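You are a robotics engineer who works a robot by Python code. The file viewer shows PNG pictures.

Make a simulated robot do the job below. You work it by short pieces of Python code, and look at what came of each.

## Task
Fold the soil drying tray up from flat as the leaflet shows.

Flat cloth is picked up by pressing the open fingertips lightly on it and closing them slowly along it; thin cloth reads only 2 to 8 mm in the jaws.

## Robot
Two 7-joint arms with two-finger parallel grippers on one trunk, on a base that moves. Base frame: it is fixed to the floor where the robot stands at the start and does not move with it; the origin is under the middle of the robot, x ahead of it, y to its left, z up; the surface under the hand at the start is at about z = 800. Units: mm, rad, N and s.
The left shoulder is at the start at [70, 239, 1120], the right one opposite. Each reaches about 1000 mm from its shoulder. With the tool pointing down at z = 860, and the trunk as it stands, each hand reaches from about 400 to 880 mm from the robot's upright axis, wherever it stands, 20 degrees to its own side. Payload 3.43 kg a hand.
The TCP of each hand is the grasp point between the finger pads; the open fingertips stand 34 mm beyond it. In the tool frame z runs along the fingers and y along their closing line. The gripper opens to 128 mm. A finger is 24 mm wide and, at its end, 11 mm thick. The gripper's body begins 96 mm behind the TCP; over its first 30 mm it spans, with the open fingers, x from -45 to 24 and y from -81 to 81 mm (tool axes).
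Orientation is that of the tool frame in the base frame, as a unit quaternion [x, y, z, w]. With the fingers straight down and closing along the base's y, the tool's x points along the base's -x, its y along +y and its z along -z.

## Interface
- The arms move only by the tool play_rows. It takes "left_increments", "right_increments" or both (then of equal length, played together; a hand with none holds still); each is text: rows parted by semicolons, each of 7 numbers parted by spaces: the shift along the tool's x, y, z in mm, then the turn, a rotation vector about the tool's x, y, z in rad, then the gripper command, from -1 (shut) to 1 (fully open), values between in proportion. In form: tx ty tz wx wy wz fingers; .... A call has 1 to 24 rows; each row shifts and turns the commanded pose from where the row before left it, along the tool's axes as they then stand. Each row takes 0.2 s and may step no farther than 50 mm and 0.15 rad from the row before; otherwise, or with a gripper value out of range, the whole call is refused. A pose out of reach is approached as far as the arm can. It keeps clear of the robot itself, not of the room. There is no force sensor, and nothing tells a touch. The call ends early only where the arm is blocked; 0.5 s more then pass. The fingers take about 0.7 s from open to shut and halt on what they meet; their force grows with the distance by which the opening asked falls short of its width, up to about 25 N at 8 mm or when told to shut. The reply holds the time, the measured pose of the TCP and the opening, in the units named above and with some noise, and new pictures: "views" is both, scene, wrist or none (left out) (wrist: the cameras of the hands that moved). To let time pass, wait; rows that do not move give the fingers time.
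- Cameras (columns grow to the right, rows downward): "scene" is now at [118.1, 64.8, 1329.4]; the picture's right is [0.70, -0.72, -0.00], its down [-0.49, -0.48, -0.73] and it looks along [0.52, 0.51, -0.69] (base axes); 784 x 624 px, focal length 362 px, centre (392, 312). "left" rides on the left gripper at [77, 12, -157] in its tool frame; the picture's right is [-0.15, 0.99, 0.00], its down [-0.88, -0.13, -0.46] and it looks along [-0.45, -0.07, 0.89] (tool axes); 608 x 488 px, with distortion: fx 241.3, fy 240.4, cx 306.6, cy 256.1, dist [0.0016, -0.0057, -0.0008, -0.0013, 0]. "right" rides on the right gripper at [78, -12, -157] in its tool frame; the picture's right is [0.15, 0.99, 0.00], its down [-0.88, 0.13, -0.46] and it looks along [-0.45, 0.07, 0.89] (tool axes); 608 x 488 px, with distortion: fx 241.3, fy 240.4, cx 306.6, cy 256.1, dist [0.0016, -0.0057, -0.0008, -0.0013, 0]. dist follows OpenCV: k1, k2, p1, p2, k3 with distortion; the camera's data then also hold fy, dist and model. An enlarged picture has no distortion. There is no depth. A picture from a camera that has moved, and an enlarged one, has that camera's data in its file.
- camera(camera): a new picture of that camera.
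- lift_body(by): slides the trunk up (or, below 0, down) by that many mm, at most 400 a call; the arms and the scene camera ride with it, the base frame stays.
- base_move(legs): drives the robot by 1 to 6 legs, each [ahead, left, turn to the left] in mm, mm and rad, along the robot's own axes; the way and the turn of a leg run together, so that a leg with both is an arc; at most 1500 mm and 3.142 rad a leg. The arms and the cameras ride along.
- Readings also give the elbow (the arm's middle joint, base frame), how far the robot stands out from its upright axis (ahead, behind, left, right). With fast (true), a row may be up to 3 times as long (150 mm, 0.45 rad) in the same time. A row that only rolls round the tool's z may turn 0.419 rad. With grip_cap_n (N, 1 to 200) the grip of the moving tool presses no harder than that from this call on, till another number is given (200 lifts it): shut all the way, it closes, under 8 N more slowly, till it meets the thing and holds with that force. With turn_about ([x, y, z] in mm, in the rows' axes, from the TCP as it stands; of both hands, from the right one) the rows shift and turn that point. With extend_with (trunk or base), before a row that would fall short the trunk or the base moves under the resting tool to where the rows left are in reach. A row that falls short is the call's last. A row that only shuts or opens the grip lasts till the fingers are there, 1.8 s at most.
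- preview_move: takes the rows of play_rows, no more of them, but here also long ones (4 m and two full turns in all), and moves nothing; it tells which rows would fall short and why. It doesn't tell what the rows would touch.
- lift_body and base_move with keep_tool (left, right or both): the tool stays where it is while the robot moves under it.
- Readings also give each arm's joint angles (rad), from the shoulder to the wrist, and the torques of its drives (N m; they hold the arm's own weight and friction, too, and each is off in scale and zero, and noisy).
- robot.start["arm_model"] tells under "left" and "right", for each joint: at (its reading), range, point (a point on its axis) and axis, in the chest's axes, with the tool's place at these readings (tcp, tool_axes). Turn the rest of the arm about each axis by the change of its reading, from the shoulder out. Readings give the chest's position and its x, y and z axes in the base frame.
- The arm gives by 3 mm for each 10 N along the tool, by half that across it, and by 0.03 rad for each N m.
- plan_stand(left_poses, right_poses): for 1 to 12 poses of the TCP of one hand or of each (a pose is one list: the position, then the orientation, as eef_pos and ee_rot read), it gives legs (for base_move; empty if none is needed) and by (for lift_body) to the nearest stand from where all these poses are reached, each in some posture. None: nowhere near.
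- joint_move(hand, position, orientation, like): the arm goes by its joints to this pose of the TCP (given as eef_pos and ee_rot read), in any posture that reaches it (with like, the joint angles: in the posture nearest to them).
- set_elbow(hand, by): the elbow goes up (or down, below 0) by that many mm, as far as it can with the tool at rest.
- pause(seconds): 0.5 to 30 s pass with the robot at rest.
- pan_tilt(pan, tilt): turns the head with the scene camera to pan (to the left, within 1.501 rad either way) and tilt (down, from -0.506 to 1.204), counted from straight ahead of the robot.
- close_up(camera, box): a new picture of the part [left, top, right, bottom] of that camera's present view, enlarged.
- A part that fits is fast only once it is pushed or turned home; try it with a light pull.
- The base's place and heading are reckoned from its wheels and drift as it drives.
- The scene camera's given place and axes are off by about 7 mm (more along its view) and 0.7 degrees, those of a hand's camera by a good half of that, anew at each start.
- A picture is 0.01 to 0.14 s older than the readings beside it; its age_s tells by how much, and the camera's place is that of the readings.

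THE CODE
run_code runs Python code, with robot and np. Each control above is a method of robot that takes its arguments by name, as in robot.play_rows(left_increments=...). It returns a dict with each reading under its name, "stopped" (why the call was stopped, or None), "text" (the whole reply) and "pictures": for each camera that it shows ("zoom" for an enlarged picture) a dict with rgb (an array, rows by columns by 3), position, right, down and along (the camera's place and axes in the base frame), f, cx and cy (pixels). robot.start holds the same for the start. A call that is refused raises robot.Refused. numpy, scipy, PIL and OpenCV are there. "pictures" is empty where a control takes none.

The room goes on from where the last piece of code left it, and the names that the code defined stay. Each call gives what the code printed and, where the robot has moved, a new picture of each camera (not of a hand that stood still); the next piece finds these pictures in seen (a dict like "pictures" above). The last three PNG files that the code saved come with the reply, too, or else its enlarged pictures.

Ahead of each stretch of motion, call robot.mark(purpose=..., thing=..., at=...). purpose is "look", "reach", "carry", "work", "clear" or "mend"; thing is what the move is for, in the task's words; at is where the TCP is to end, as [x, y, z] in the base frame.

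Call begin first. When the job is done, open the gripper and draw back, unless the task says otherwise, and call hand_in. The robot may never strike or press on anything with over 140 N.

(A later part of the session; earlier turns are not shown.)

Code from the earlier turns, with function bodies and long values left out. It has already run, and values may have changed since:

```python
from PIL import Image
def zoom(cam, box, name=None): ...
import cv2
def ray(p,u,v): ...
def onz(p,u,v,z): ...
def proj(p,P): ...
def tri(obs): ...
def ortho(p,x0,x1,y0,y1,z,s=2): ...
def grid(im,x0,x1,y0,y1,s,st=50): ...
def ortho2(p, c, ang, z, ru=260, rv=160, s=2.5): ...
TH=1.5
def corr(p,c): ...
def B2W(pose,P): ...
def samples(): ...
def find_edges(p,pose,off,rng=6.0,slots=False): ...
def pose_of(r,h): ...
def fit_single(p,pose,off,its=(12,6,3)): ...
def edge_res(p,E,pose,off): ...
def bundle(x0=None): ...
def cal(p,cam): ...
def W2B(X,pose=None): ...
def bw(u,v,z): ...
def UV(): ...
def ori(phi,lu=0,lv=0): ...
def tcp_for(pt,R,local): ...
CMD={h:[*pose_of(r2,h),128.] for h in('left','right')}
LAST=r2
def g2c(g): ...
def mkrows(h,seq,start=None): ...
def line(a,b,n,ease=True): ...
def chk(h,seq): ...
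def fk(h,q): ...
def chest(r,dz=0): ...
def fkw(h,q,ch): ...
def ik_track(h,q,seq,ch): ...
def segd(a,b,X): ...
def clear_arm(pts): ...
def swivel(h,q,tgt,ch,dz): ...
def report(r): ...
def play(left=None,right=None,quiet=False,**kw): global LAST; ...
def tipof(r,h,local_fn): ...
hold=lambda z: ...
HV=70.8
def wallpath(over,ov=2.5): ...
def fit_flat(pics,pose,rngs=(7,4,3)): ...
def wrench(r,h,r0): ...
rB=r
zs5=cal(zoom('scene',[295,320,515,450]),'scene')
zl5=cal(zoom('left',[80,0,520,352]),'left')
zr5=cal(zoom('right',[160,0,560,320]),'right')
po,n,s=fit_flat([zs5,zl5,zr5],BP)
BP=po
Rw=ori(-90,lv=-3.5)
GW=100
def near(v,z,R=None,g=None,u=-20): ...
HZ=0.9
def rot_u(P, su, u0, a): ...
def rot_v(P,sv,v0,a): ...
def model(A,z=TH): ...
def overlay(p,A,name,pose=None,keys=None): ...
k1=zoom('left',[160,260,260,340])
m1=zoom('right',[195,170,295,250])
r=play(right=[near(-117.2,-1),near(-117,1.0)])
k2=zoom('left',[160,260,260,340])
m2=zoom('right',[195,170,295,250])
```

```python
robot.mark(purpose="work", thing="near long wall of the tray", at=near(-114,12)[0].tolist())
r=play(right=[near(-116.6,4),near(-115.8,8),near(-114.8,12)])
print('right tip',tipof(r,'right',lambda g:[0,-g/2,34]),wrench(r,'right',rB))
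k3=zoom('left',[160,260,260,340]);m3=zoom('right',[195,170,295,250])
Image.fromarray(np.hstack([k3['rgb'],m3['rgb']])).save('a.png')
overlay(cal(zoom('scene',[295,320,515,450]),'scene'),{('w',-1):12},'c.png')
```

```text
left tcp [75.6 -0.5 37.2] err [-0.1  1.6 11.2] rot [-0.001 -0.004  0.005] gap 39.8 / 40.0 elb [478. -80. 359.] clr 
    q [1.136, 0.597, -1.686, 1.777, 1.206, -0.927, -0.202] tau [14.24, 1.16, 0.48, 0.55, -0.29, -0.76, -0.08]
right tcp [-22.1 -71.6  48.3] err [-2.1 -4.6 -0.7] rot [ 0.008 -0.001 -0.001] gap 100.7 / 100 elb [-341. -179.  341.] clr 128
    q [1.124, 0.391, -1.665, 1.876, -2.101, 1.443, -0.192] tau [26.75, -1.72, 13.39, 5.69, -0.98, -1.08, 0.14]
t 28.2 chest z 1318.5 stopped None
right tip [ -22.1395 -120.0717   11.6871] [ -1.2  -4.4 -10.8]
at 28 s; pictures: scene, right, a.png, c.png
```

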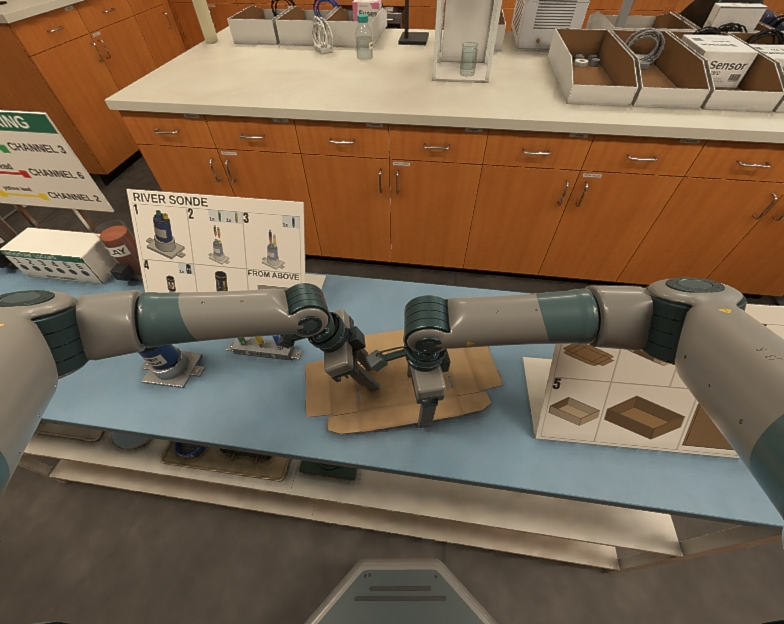

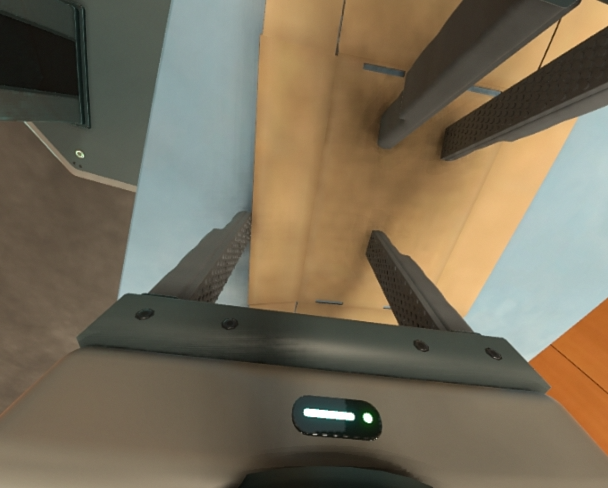

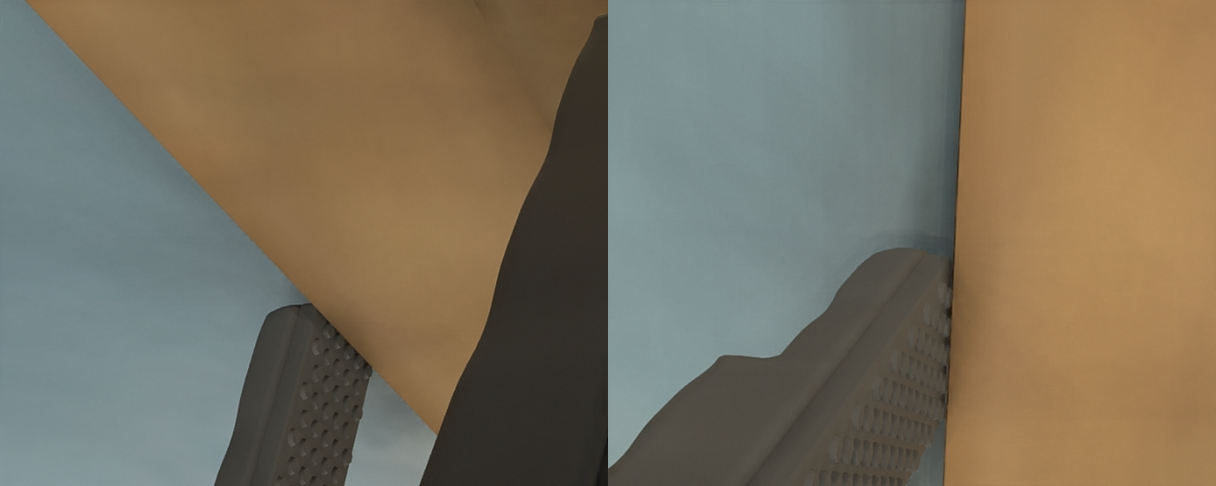

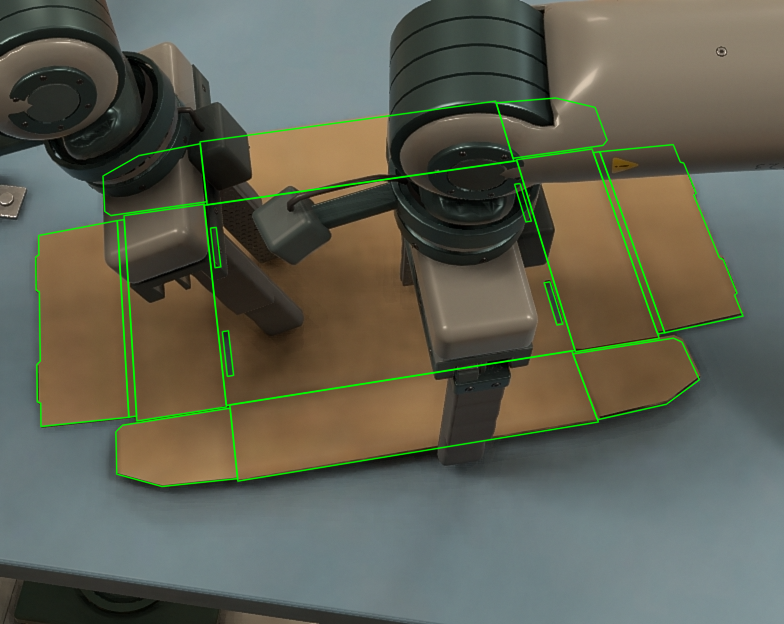

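```python
def arc(ths,ov=5.8): return [(51.3*np.cos(t)+0.75*np.sin(t)-ov,51.5*np.sin(t)+0.3) for t in np.radians(ths)]
def overpts(ths,r=41): return [(r*np.cos(t)+1.2*np.sin(t)-2,r*np.sin(t)-1.2*np.cos(t)) for t in np.radians(ths)]
robot.mark(purpose="work", thing="near long wall of the tray", at=near(-56,40)[0].tolist())
pts_=arc([18,25,33,42,51])+[(19.5,42),(10,42)]+overpts([90,101,108,110])
r=play(right=[near(-HV-d,z) for d,z in pts_])
print('right tip',tipof(r,'right',lambda g:[0,-g/2,34]),wrench(r,'right',rB))
overlay(cal(zoom('scene',[295,320,515,450]),'scene'),{('w',-1):110},'a.png')
overlay(cal(zoom('left',[80,0,520,352]),'left'),{('w',-1):110},'b.png')
```

```text
left tcp [75.6 -0.5 37.2] err [-0.1  1.6 11.2] rot [-0.001 -0.004  0.005] gap 39.8 / 40.0 elb [478. -80. 359.] clr 
    q [1.136, 0.597, -1.686, 1.78, 1.204, -0.925, -0.201] tau [14.17, 1.42, 0.54, 0.23, -0.38, -0.87, -0.1]
right tcp [-21.4 -11.4  77.9] err [-1.4 -3.3  2. ] rot [-0.003 -0.001 -0.002] gap 99.3 / 100 elb [-326. -161.  366.] clr 121
    q [1.19, 0.351, -1.614, 1.735, -2.018, 1.442, -0.311] tau [26.11, -0.27, 11.0, 4.74, -0.05, -0.46, -0.37]
t 30.6 chest z 1318.9 stopped None
right tip [-21.3952 -58.7074  40.7713] [ 1.2 -0.5 -9.9]
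at 31 s; pictures: scene, right, a.png, b.png
```

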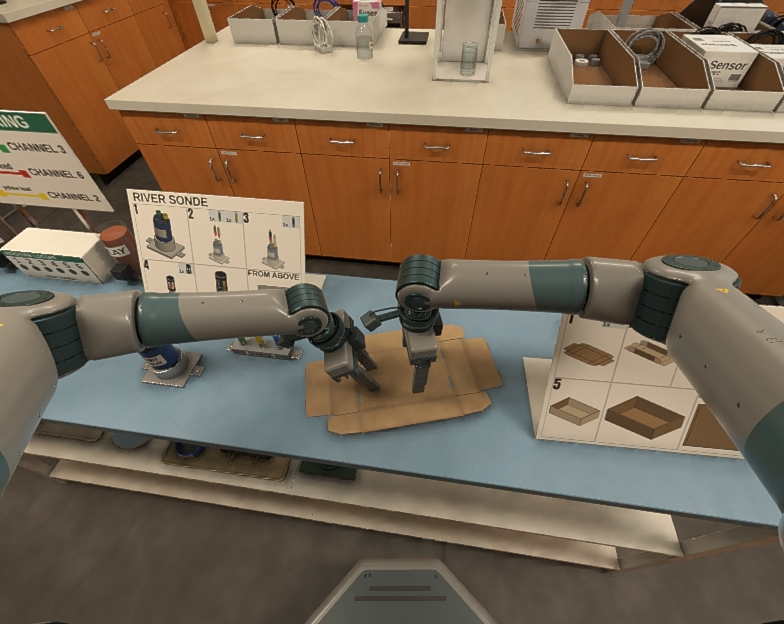

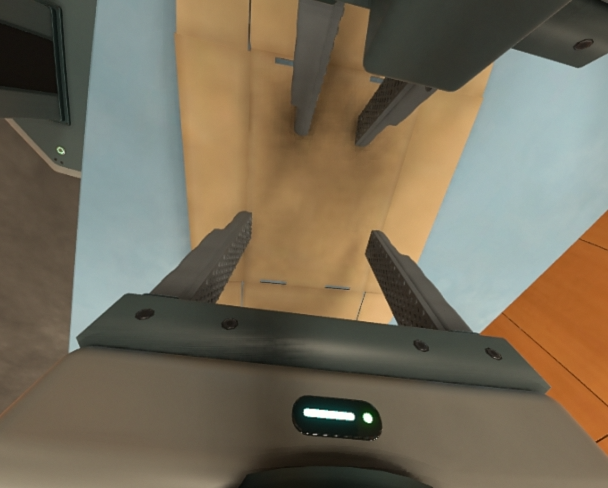

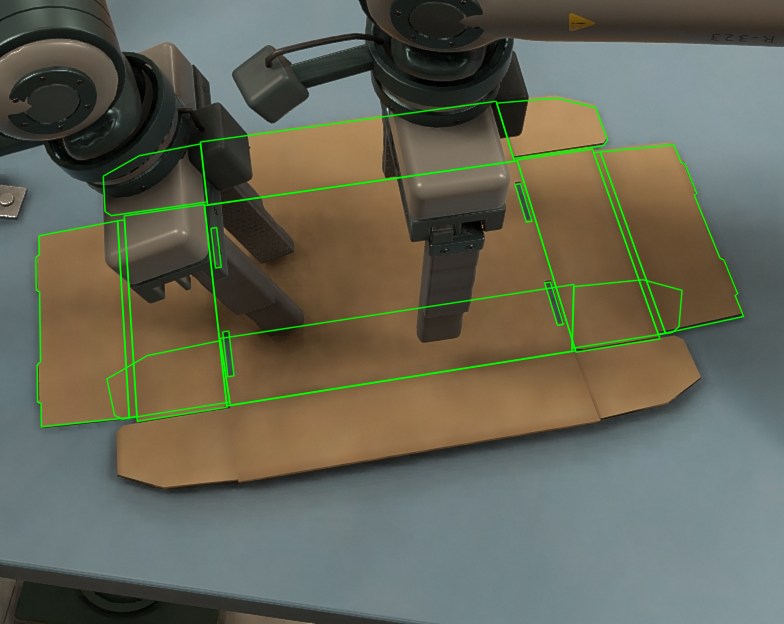

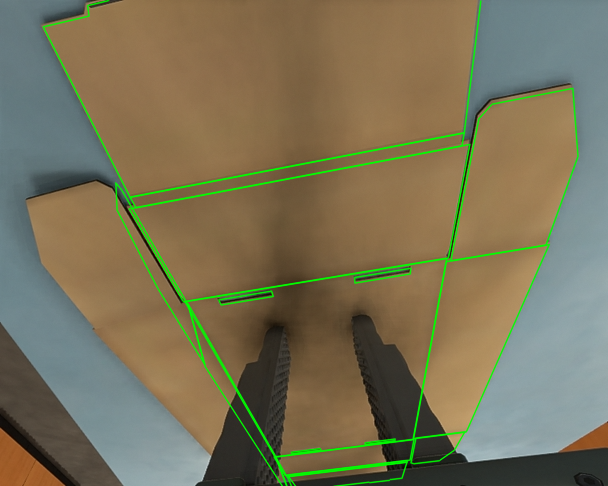

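```python
robot.mark(purpose="mend", thing="near long wall of the tray", at=near(-56,40)[0].tolist())
a=near(-120,26)
seq=line(CMD['right'],a,4)+[near(-127,14),near(-126,3),near(-121,0.5),near(-116.5,1.5)]
pts_=[(d,z-9) for d,z in arc([16,23,31,40,50],ov=6.5)]+[(17,34),(8,35.5)]+overpts([90,101,108,111],r=37)
r=play(right=seq+[near(-HV-d,z) for d,z in pts_])
print('right tip',tipof(r,'right',lambda g:[0,-g/2,34]),wrench(r,'right',rB))
overlay(cal(zoom('scene',[295,320,515,450]),'scene'),{('w',-1):110},'a.png')
overlay(cal(zoom('left',[80,0,520,352]),'left'),{('w',-1):110},'b.png')
```

```text
left tcp [75.6 -0.5 37.2] err [-0.2  1.6 11.2] rot [-0.001 -0.004  0.005] gap 39.8 / 40.0 elb [478. -80. 359.] clr 
    q [1.136, 0.597, -1.686, 1.778, 1.204, -0.925, -0.202] tau [14.04, 1.55, 0.36, 0.5, -0.28, -0.95, -0.06]
right tcp [-21.1 -10.3  73.4] err [-1.1 -1.4  1.4] rot [ 0.005 -0.004  0.002] gap 100.3 / 100 elb [-326. -163.  361.] clr 119
    q [1.182, 0.347, -1.613, 1.723, -2.019, 1.442, -0.321] tau [26.7, -1.82, 11.75, 3.71, -0.52, -1.07, -0.11]
t 34.7 chest z 1318.9 stopped None
right tip [-21.3168 -58.4224  36.6227] [-0.9 -3.5 -8.6]
at 35 s; pictures: scene, right, a.png, b.png
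```

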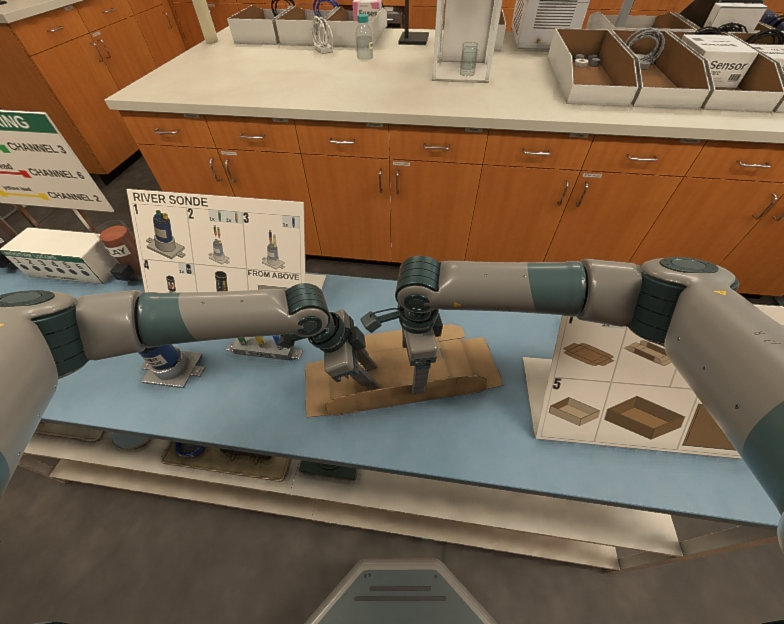

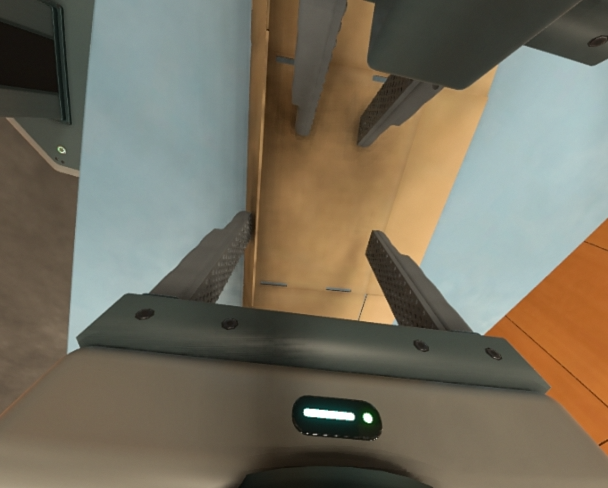

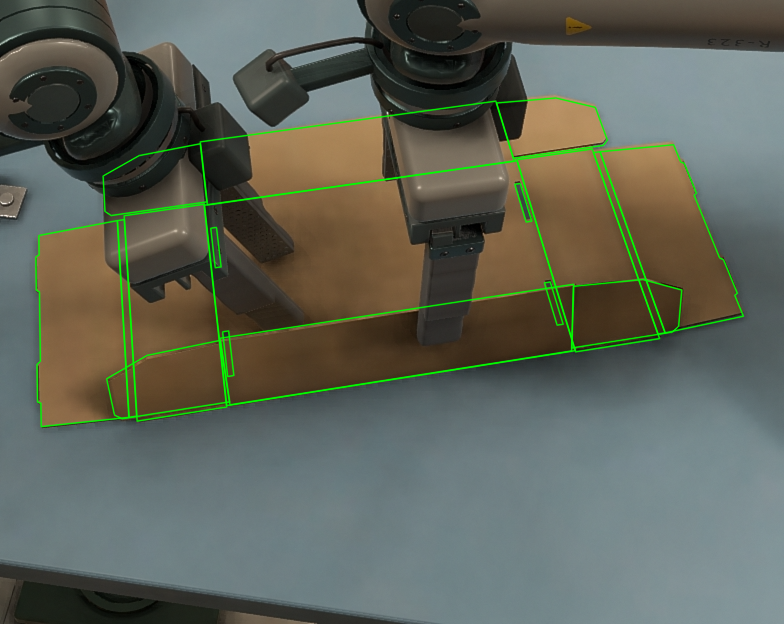

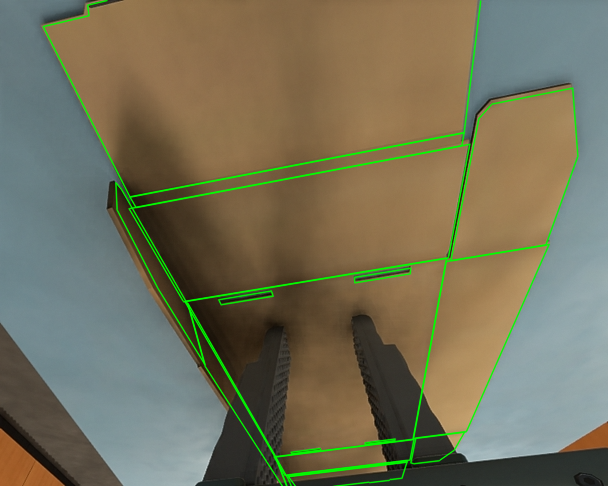

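```python
Rf=ori(-90,lv=3.5)
def far(v,z,R=None,g=100,u=-25):
    R=R or Rf;return [tcp_for((u,v,z),R,[0,g/2,34]),R,g]
robot.mark(purpose="work", thing="near long wall of the tray", at=near(-52,32)[0].tolist())
r=play(right=[near(-HV-d,z) for d,z in overpts([116,119],r=37)],quiet=True)
print('right tip',tipof(r,'right',lambda g:[0,-g/2,34]))
robot.mark(purpose="reach", thing="edge of the far long wall", at=far(126,5)[0].tolist())
a=near(-68,64);b=far(122,30)
seq=[near(-60,39),near(-70,50),a]+[[p[0]+[0,0,14*np.sin(np.pi*(i+1)/5)],p[1],p[2]] for i,p in enumerate(line(a,b,5,ease=False))]+[far(127,15),far(127.5,5),far(127.5,2)]
print(chk('right',seq))
r=play(right=seq);rD=r
print('right tip',tipof(r,'right',lambda g:[0,g/2,34]))
overlay(cal(zoom('scene',[295,320,515,450]),'scene'),{('w',-1):90},'a.png')
overlay(cal(zoom('left',[80,0,520,352]),'left'),{('w',-1):90},'b.png')
zz=zoom('right',[330,195,430,275],'c.png')
```

```text
right tip [-22.4059 -54.4135  35.4016]
[24.142  0.024]
left tcp [75.6 -0.5 37.2] err [-0.2  1.6 11.2] rot [-0.    -0.004  0.007] gap 39.8 / 40.0 elb [478. -80. 359.] clr 
    q [1.133, 0.597, -1.686, 1.777, 1.203, -0.923, -0.202] tau [13.64, 1.86, 0.18, -0.17, -0.33, -1.06, -0.11]
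right tcp [-26.7  78.5  40.4] err [-1.7 -1.2  1.4] rot [-0.003 -0.002  0.001] gap 99.8 / 100 elb [-263. -137.  360.] clr 109
    q [1.187, 0.188, -1.595, 1.21, -1.854, 1.389, -0.677] tau [28.84, -1.62, 10.09, 5.06, 0.21, -0.31, -0.1]
t 38.2 chest z 1321.3 stopped None
right tip [-26.7191 126.3384   3.5602]
at 38 s; pictures: scene, right, a.png, b.png, c.png
```

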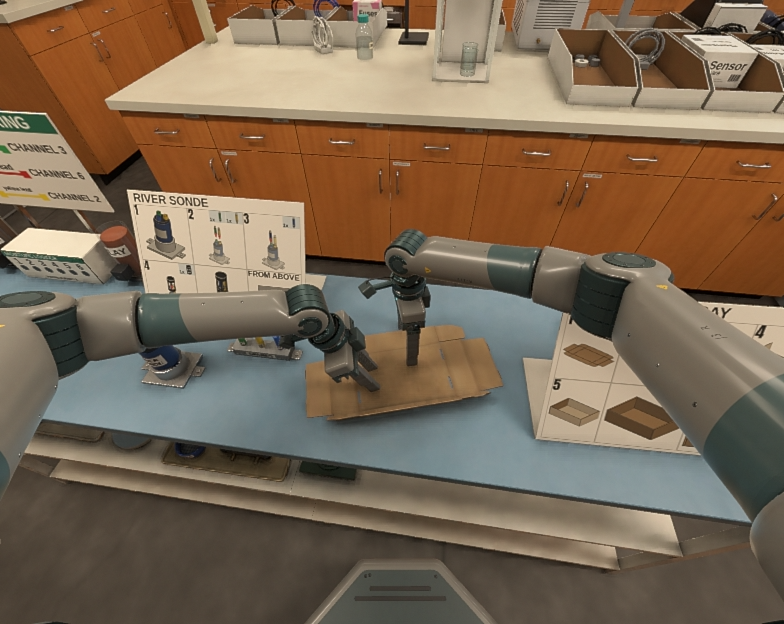

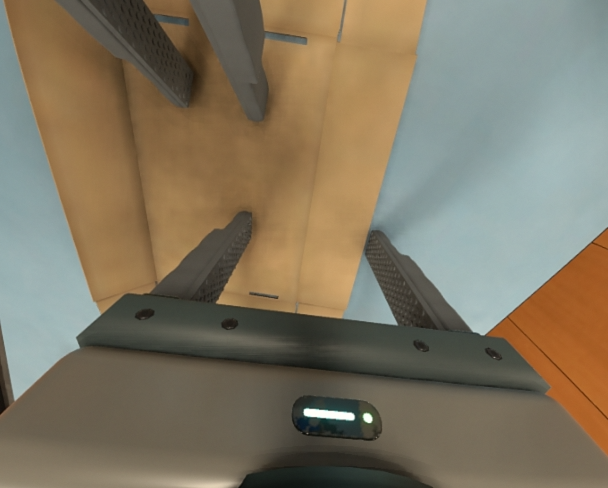

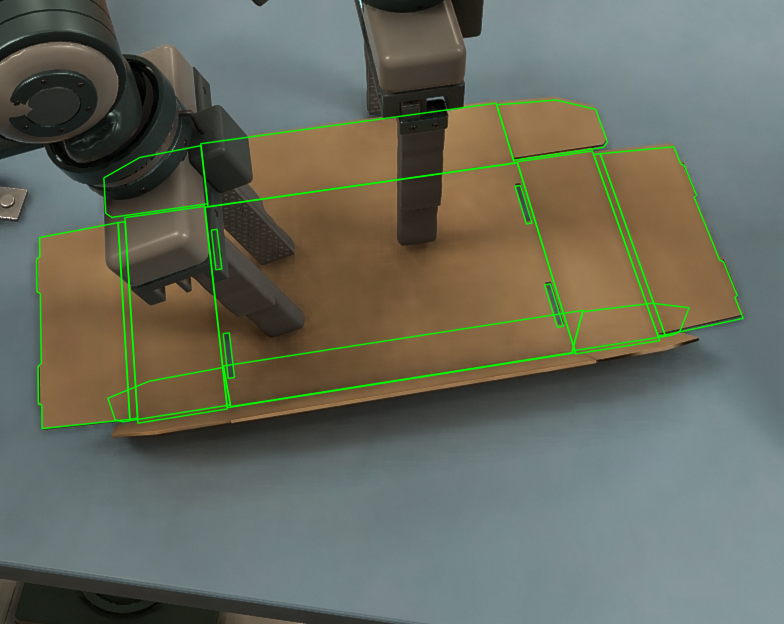

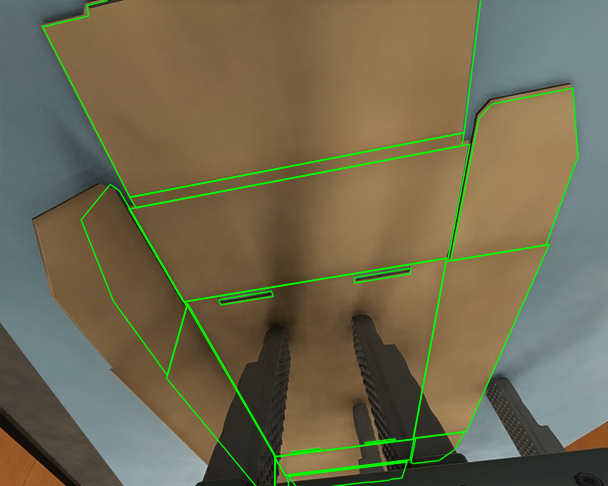

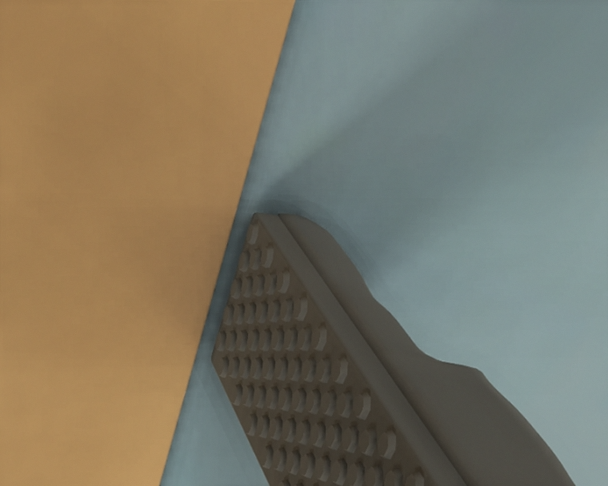

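```python
pL=cal(zoom('left',[80,0,520,352]),'left');pS=cal(zoom('scene',[295,320,515,450]),'scene');pR=cal(seen['right'],'right')
def best_angle(p,key,idx,uv,akey,A={},rng=(-10,180)):
    best=[]
    for a in np.arange(*rng,0.5):
        q=proj(p,B2W(BP,model({**A,akey:a})[key][idx]))[0];best.append((np.linalg.norm(q-uv),a))
    return np.round(min(best),1)
print(best_angle(pL,('w',-1),1,(110,368),('w',-1)),best_angle(pS,('w',-1),1,(231,421),('w',-1)),best_angle(pS,('w',-1),2,(596,361),('w',-1)),best_angle(pR,('w',-1),2,(94,302),('w',-1)))
print(best_angle(pL,('e',1,-1),3,(33,219),('w',-1)))
```

```text
[ 2.8 52.5] [ 1.1 56. ] [ 0.9 57.5] [ 1.7 62.5]
[ 2.4 52.5]
at 38 s; pictures: 103_zoom.png, 104_zoom.png
```

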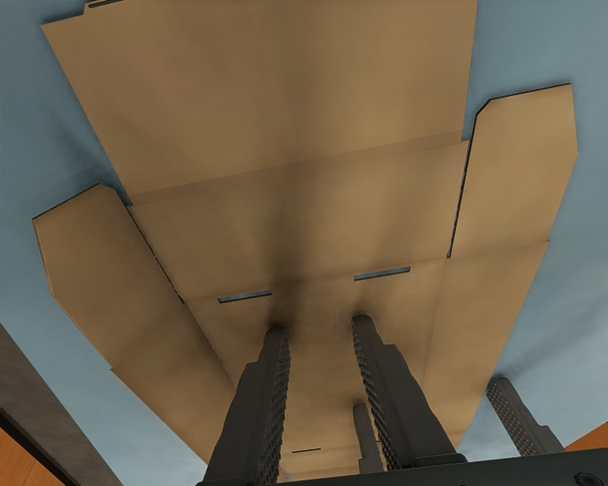

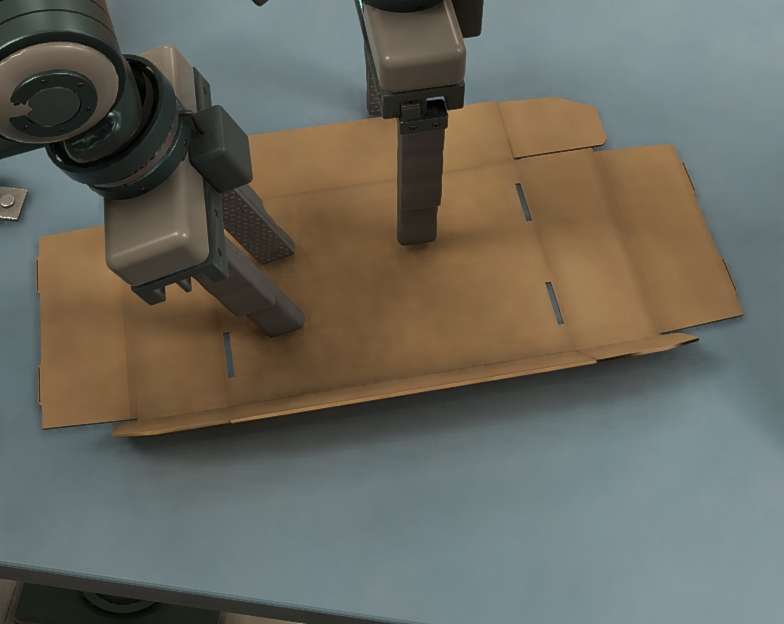

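```python
robot.mark(purpose="work", thing="far long wall of the tray", at=far(118,20)[0].tolist())
r=play(right=[far(127.6,-2),far(127.3,-5),far(124.5,-4.5),far(122.5,-3.5),far(122.5,-1),far(122.5,1.2)],grip_cap_n=3.5)
print('right tip',tipof(r,'right',lambda g:[0,g/2,34]),wrench(r,'right',rD))
m1=zoom('right',[330,195,430,275]);k1=zoom('left',[400,240,500,320])
def farc(ths,R=48.9): return [far(73.6+R*np.cos(t),R*np.sin(t)-0.3) for t in np.radians(ths)]
r=play(right=farc([5,10,16]))
print('right tip',tipof(r,'right',lambda g:[0,g/2,34]),wrench(r,'right',rD))
m2=zoom('right',[330,195,430,275]);k2=zoom('left',[400,240,500,320])
Image.fromarray(np.hstack([k1['rgb'],k2['rgb']])).save('a.png');Image.fromarray(np.hstack([m1['rgb'],m2['rgb']])).save('b.png')
overlay(cal(zoom('left',[80,0,520,352]),'left'),{('w',-1):56,('w',1):16},'c.png')
```

```text
left tcp [75.4 -0.7 37.2] err [-0.4  1.4 11.2] rot [-0.003 -0.006  0.   ] gap 39.8 / 40.0 elb [480. -79. 358.] clr 
    q [1.133, 0.597, -1.686, 1.777, 1.204, -0.923, -0.208] tau [14.18, 2.05, 0.25, -0.85, -0.38, -1.07, 0.0]
right tcp [-27.6  74.4  39.8] err [-2.6 -0.2  1.6] rot [-0.01  -0.003 -0.   ] gap 100.4 / 100 elb [-268. -140.  359.] clr 107
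    q [1.187, 0.199, -1.597, 1.239, -1.862, 1.386, -0.658] tau [25.9, -3.69, 9.28, 5.89, 1.29, 0.5, -0.09]
t 39.9 chest z 1321.3 stopped None
right tip [-27.7076 122.8292   3.2871] [-0.8  5.8 -0. ]
left tcp [75.4 -0.7 37.2] err [-0.4  1.4 11.2] rot [-0.003 -0.006  0.   ] gap 39.8 / 40.0 elb [480. -79. 358.] clr 
    q [1.133, 0.597, -1.686, 1.775, 1.206, -0.922, -0.209] tau [13.93, 2.13, 0.41, -0.47, -0.37, -1.1, 0.07]
right tcp [-27.9  70.7  51.3] err [-2.9 -2.   1.1] rot [-0.004 -0.004  0.001] gap 99.5 / 100 elb [-273. -140.  368.] clr 110
    q [1.199, 0.209, -1.592, 1.264, -1.85, 1.407, -0.648] tau [28.04, -1.38, 9.97, 4.43, 0.32, -0.53, -0.11]
t 41.6 chest z 1321.3 stopped None
right tip [-28.0329 118.4671  14.5144] [-0.5 -0.3  1.7]
at 42 s; pictures: scene, right, a.png, b.png, c.png
```

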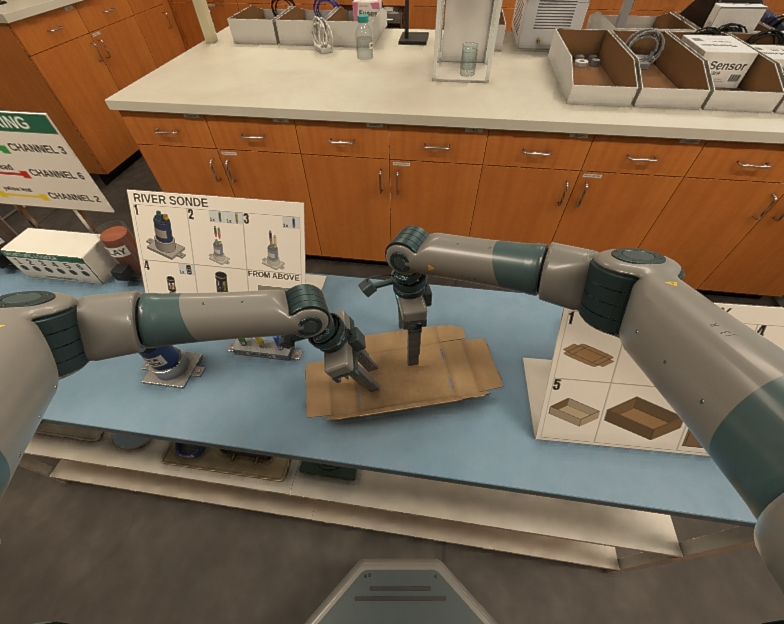

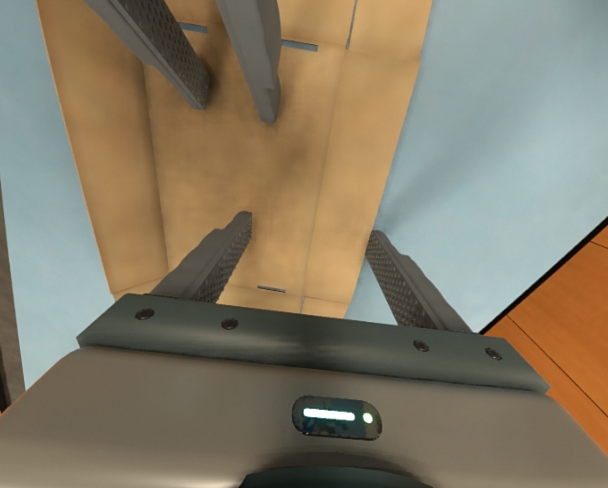

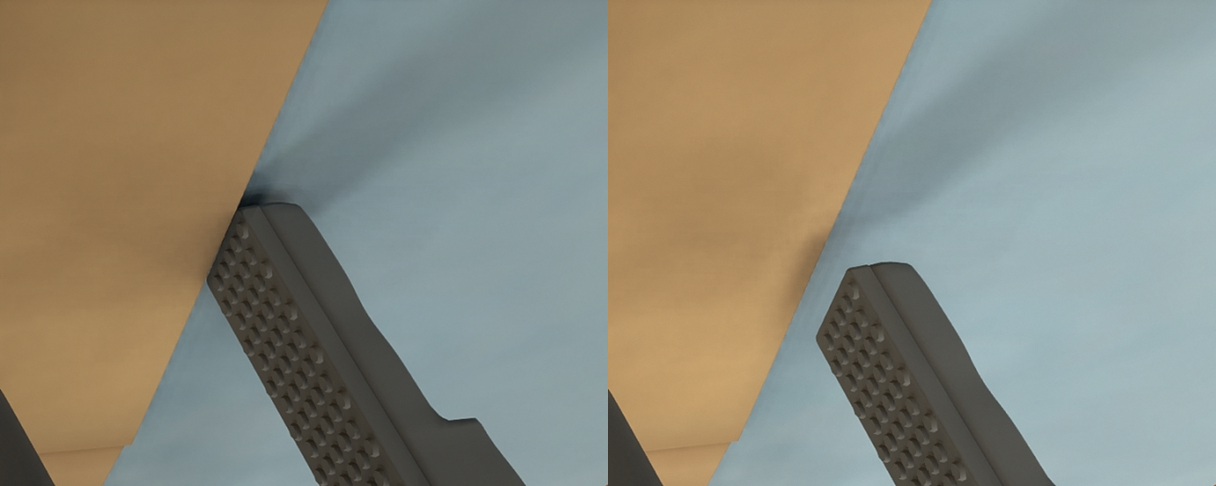

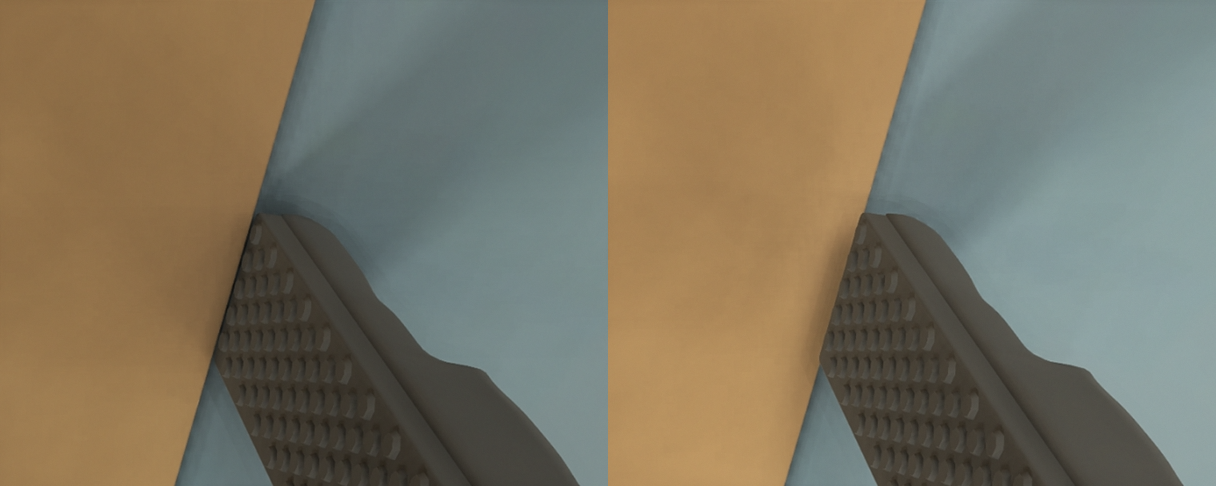

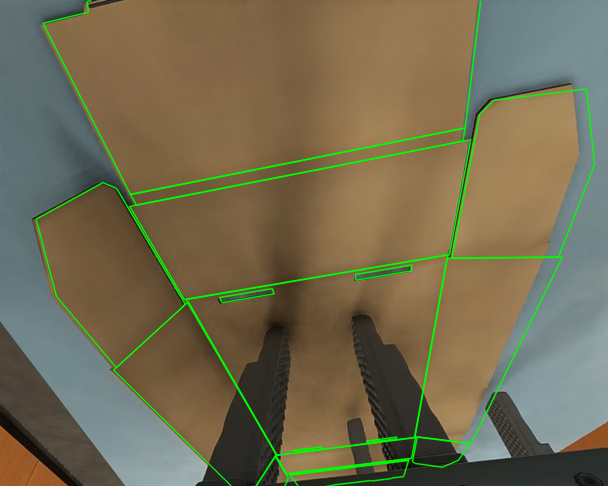

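```python
Rf=ori(-90,lv=3.0)
robot.mark(purpose="mend", thing="edge of the far long wall", at=far(123,0)[0].tolist())
r=play(right=[far(125,11),far(127.5,5),far(127,-1),far(126.5,-4),far(123,-4.2),far(120,-4.2),far(118.5,-4.2),far(118.5,-4.2)],grip_cap_n=8)
print('right tip',tipof(r,'right',lambda g:[0,g/2,34]),tipof(r,'right',lambda g:[0,-g/2,34]),wrench(r,'right',rD))
m1=zoom('right',[330,195,430,275]);k1=zoom('left',[400,240,500,320])
def big(p,box,s=3): return cv2.resize(p['rgb'][box[1]:box[3],box[0]:box[2]],None,fx=s,fy=s,interpolation=cv2.INTER_CUBIC)
Image.fromarray(np.hstack([big(k1,(150,140,350,340)),big(m1,(150,180,350,380))])).save('a.png')
```

```text
left tcp [75.4 -0.8 37.2] err [-0.3  1.3 11.2] rot [-0.003 -0.006  0.   ] gap 39.8 / 40.0 elb [480. -79. 358.] clr 
    q [1.133, 0.595, -1.686, 1.777, 1.206, -0.922, -0.209] tau [13.65, 2.32, 0.27, -0.84, -0.57, -1.19, 0.08]
right tcp [-27.5  73.2  35.5] err [-2.5  2.8  3.1] rot [-0.027  0.005  0.002] gap 101.2 / 100 elb [-271. -142.  356.] clr 104
    q [1.18, 0.211, -1.602, 1.262, -1.885, 1.363, -0.644] tau [20.46, -0.54, 6.53, 4.44, 1.71, 1.64, 0.0]
t 43.3 chest z 1321.3 stopped None
right tip [-27.2237 122.9041   0.2359] [-27.4539  21.7365   2.7864] [ 2.6 10.   6.1]
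at 43 s; pictures: scene, right, a.png
```

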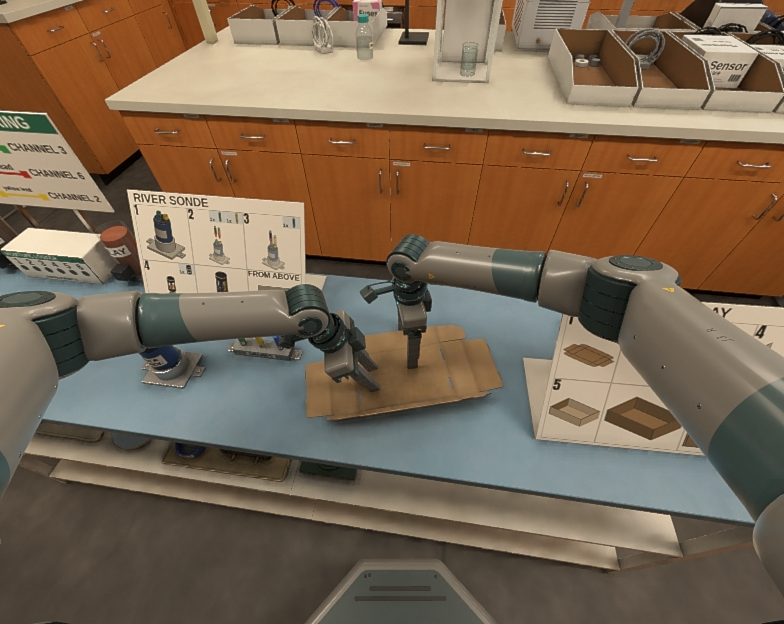

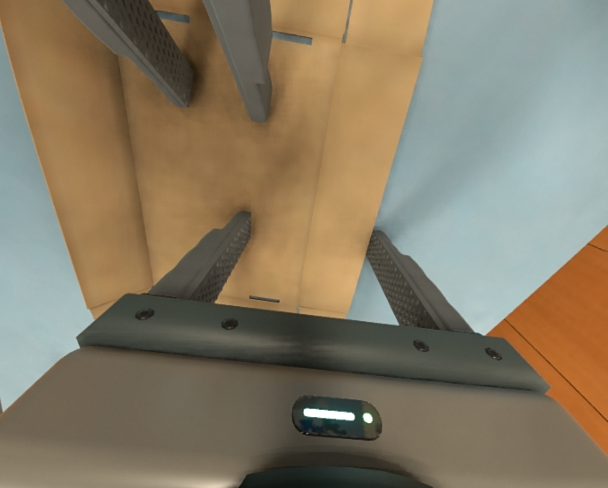

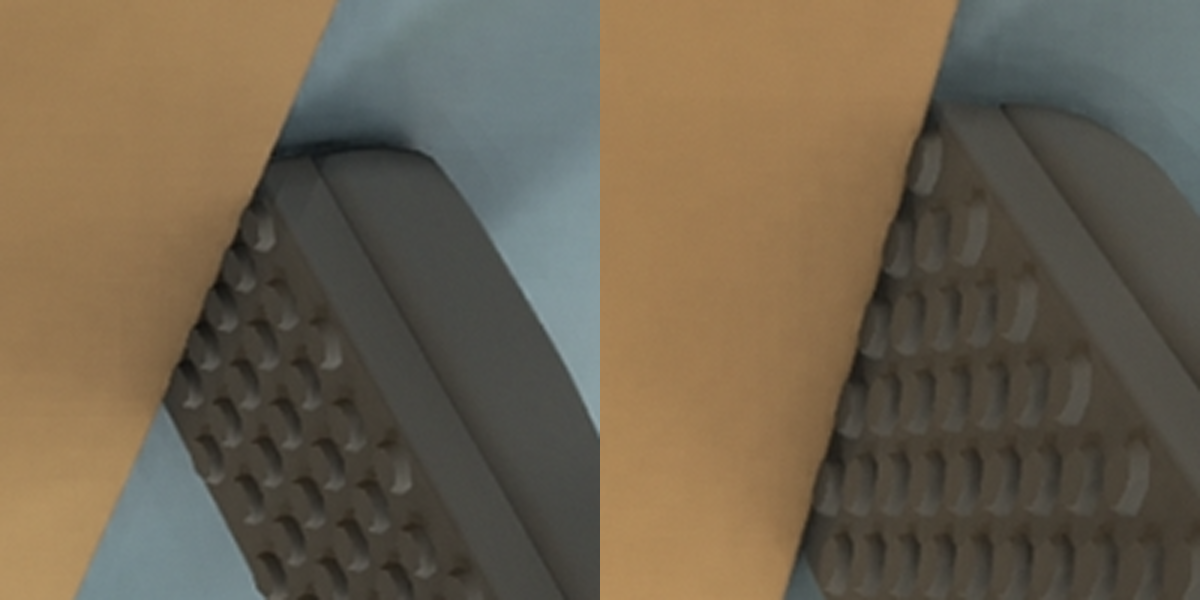

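```python
robot.mark(purpose="work", thing="far long wall of the tray", at=far(118,15)[0].tolist())
def farc(ths,R=47.4): return [far(72.6+R*np.cos(t),R*np.sin(t)-0.5) for t in np.radians(ths)]
r=play(right=[far(118.8,-2.5),far(119.3,-0.7),far(119.7,1.5)]+farc([6,11,17]))
print('right tip',tipof(r,'right',lambda g:[0,g/2,34]),wrench(r,'right',rD))
m1=zoom('right',[330,195,430,275]);k1=zoom('left',[400,240,500,320])
Image.fromarray(np.hstack([big(k1,(160,190,360,390)),big(m1,(150,180,350,380))])).save('a.png')
overlay(cal(zoom('left',[80,0,520,352]),'left'),{('w',-1):56,('w',1):17},'c.png')
```

```text
left tcp [75.5 -0.6 37.3] err [-0.2  1.5 11.3] rot [-0.001 -0.005 -0.007] gap 39.8 / 40.0 elb [480. -79. 358.] clr 
    q [1.134, 0.597, -1.688, 1.777, 1.21, -0.923, -0.216] tau [14.72, 2.36, 0.56, -1.6, -0.54, -1.04, 0.23]
right tcp [-28.   70.2  49.3] err [-3.   0.5 -0.6] rot [-0.008  0.001  0.   ] gap 101.1 / 100 elb [-274. -140.  365.] clr 109
    q [1.197, 0.22, -1.595, 1.288, -1.862, 1.393, -0.632] tau [26.88, -3.02, 8.85, 6.39, 1.45, 0.77, -0.16]
t 44.9 chest z 1321.4 stopped None
right tip [-27.8911 119.2509  13.1152] [ 0.2  6.9 -1.9]
at 45 s; pictures: scene, right, a.png, c.png
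```

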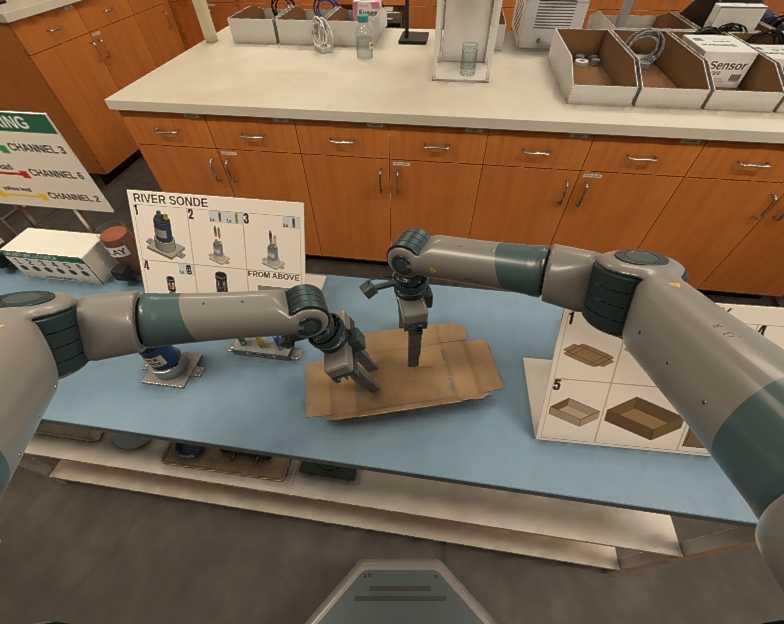

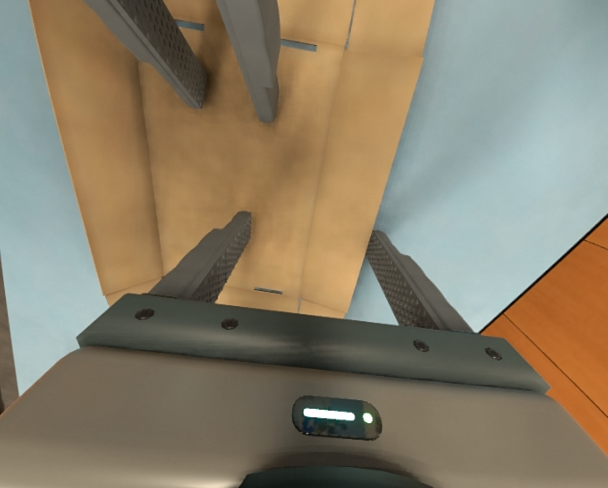

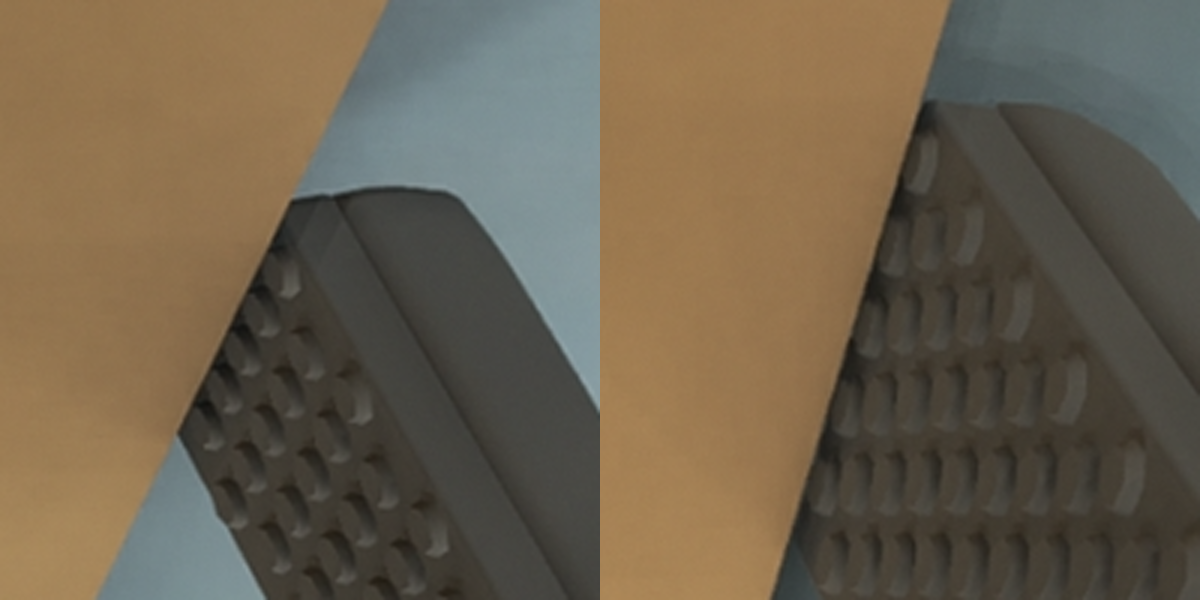

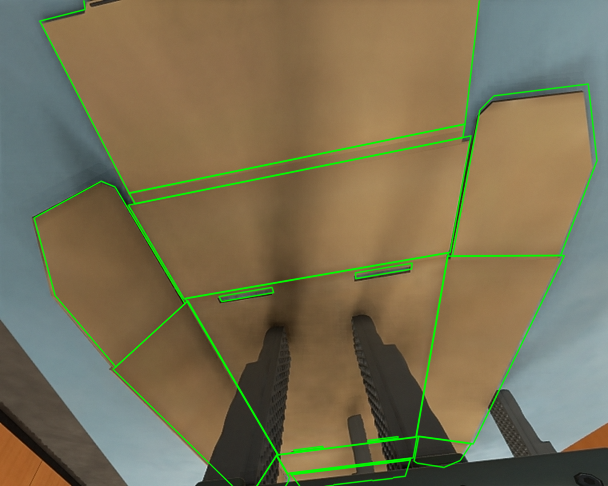

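```python
robot.mark(purpose="work", thing="far long wall of the tray", at=far(103,37)[0].tolist())
r=play(right=farc([22,29,36,43,50],R=47.2))
print('right tip',tipof(r,'right',lambda g:[0,g/2,34]),wrench(r,'right',rD))
m1=zoom('right',[330,195,430,275]);k1=zoom('left',[400,280,500,360])
Image.fromarray(np.hstack([k1['rgb'],m1['rgb']])).save('a.png')
overlay(cal(zoom('left',[80,0,520,352]),'left'),{('w',-1):56,('w',1):48},'c.png')
```

```text
left tcp [75.5 -0.6 37.3] err [-0.2  1.5 11.3] rot [-0.001 -0.005 -0.007] gap 39.8 / 40.0 elb [480. -79. 358.] clr 
    q [1.134, 0.595, -1.688, 1.775, 1.21, -0.922, -0.218] tau [14.37, 2.26, 0.83, -1.57, -0.53, -1.0, 0.19]
right tcp [-26.7  54.4  73.8] err [-1.7 -0.3  1.6] rot [-0.015  0.002 -0.004] gap 100.4 / 100 elb [-292. -141.  375.] clr 117
    q [1.22, 0.255, -1.588, 1.395, -1.857, 1.428, -0.565] tau [25.95, -2.16, 9.33, 4.76, 1.22, 0.39, -0.26]
t 46.3 chest z 1321.4 stopped None
right tip [-26.8076 103.3341  37.9343] [0.2 4.9 1. ]
at 46 s; pictures: scene, right, a.png, c.png
```

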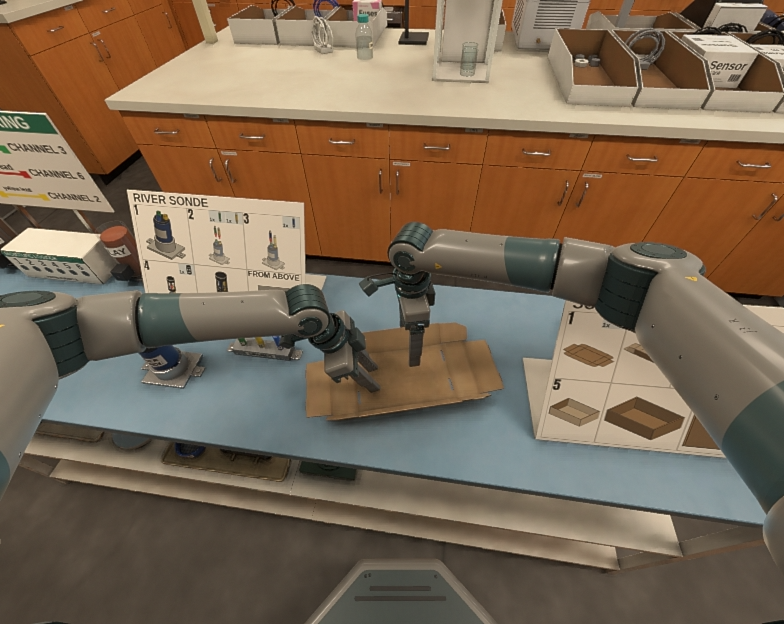

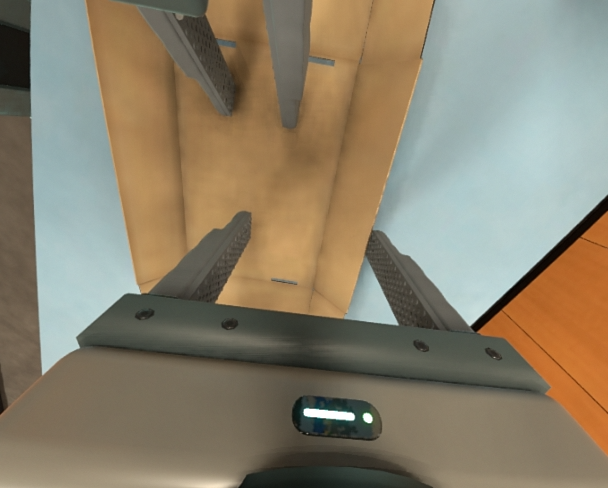

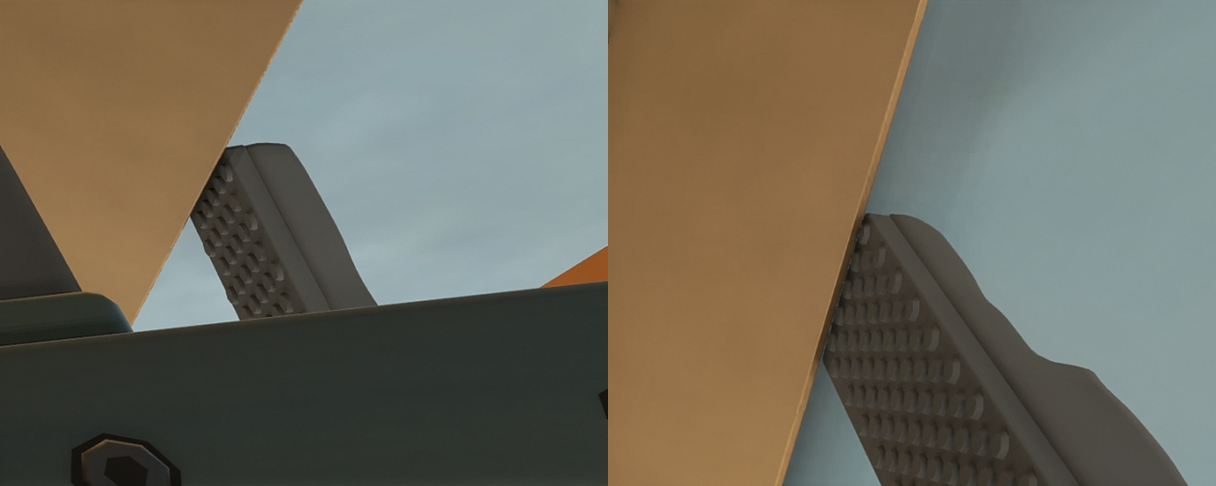

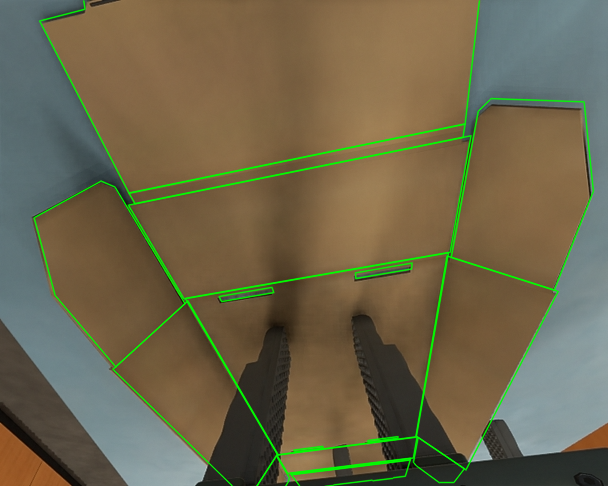

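```python
robot.mark(purpose="work", thing="far long wall of the tray", at=far(37,17)[0].tolist())
def farover(ths,r=38,g=100): 
    g=np.broadcast_to(g,len(ths));return [far(72.6+r*np.cos(t)+1.2*np.sin(t),r*np.sin(t)-1.2*np.cos(t)-0.5,g=gg) for t,gg in zip(np.radians(ths),g)]
r=play(right=[far(96.5,38.5),far(89,39),far(81,39)]+farover([90,101]),grip_cap_n=4,quiet=True)
print('right tip',tipof(r,'right',lambda g:[0,g/2,34]),wrench(r,'right',rD))
Lc=CMD['left']
sl=[[Lc[0]+[0,0,dz],Lc[1],g] for dz,g in((3,40),(5,26),(5,12),(4,2),(2,2),(2,2))]
sr=farover([106,110,114,118,124,132,141,149,154,156],g=[100,94,86,78,72,70,70,70,70,70])
r=play(sl,sr,grip_cap_n=25)
print('right tip',tipof(r,'right',lambda g:[0,g/2,34]),wrench(r,'right',rD))
overlay(cal(zoom('scene',[295,320,515,450]),'scene'),{('w',-1):56,('w',1):155},'a.png')
overlay(cal(zoom('left',[80,0,520,352]),'left'),{('w',-1):56,('w',1):155},'c.png')
```

```text
right tip [-25.5603  66.3342  38.8904] [1.4 3.3 4.3]
left tcp [76.2 -2.6 37.2] err [ 0.5 -0.4  9.2] rot [-0.002 -0.009 -0.002] gap 0.0 / 2 elb [481. -80. 359.] clr 
    q [1.131, 0.599, -1.686, 1.777, 1.206, -0.92, -0.213] tau [16.01, 2.45, 2.12, -1.52, -0.88, -0.57, -0.03]
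right tcp [-25.3   4.   54.1] err [-0.3 -1.2  2.3] rot [-0.006  0.007 -0.002] gap 70.2 / 70 elb [-311. -157.  361.] clr 107
    q [1.175, 0.312, -1.616, 1.559, -1.908, 1.419, -0.449] tau [22.82, -1.06, 8.31, 4.49, 0.55, -0.13, -0.21]
t 50.3 chest z 1320.2 stopped None
right tip [-25.1752  37.5163  18.4973] [-0.2  2.   8.4]
at 50 s; pictures: scene, right, left, a.png, c.png
```

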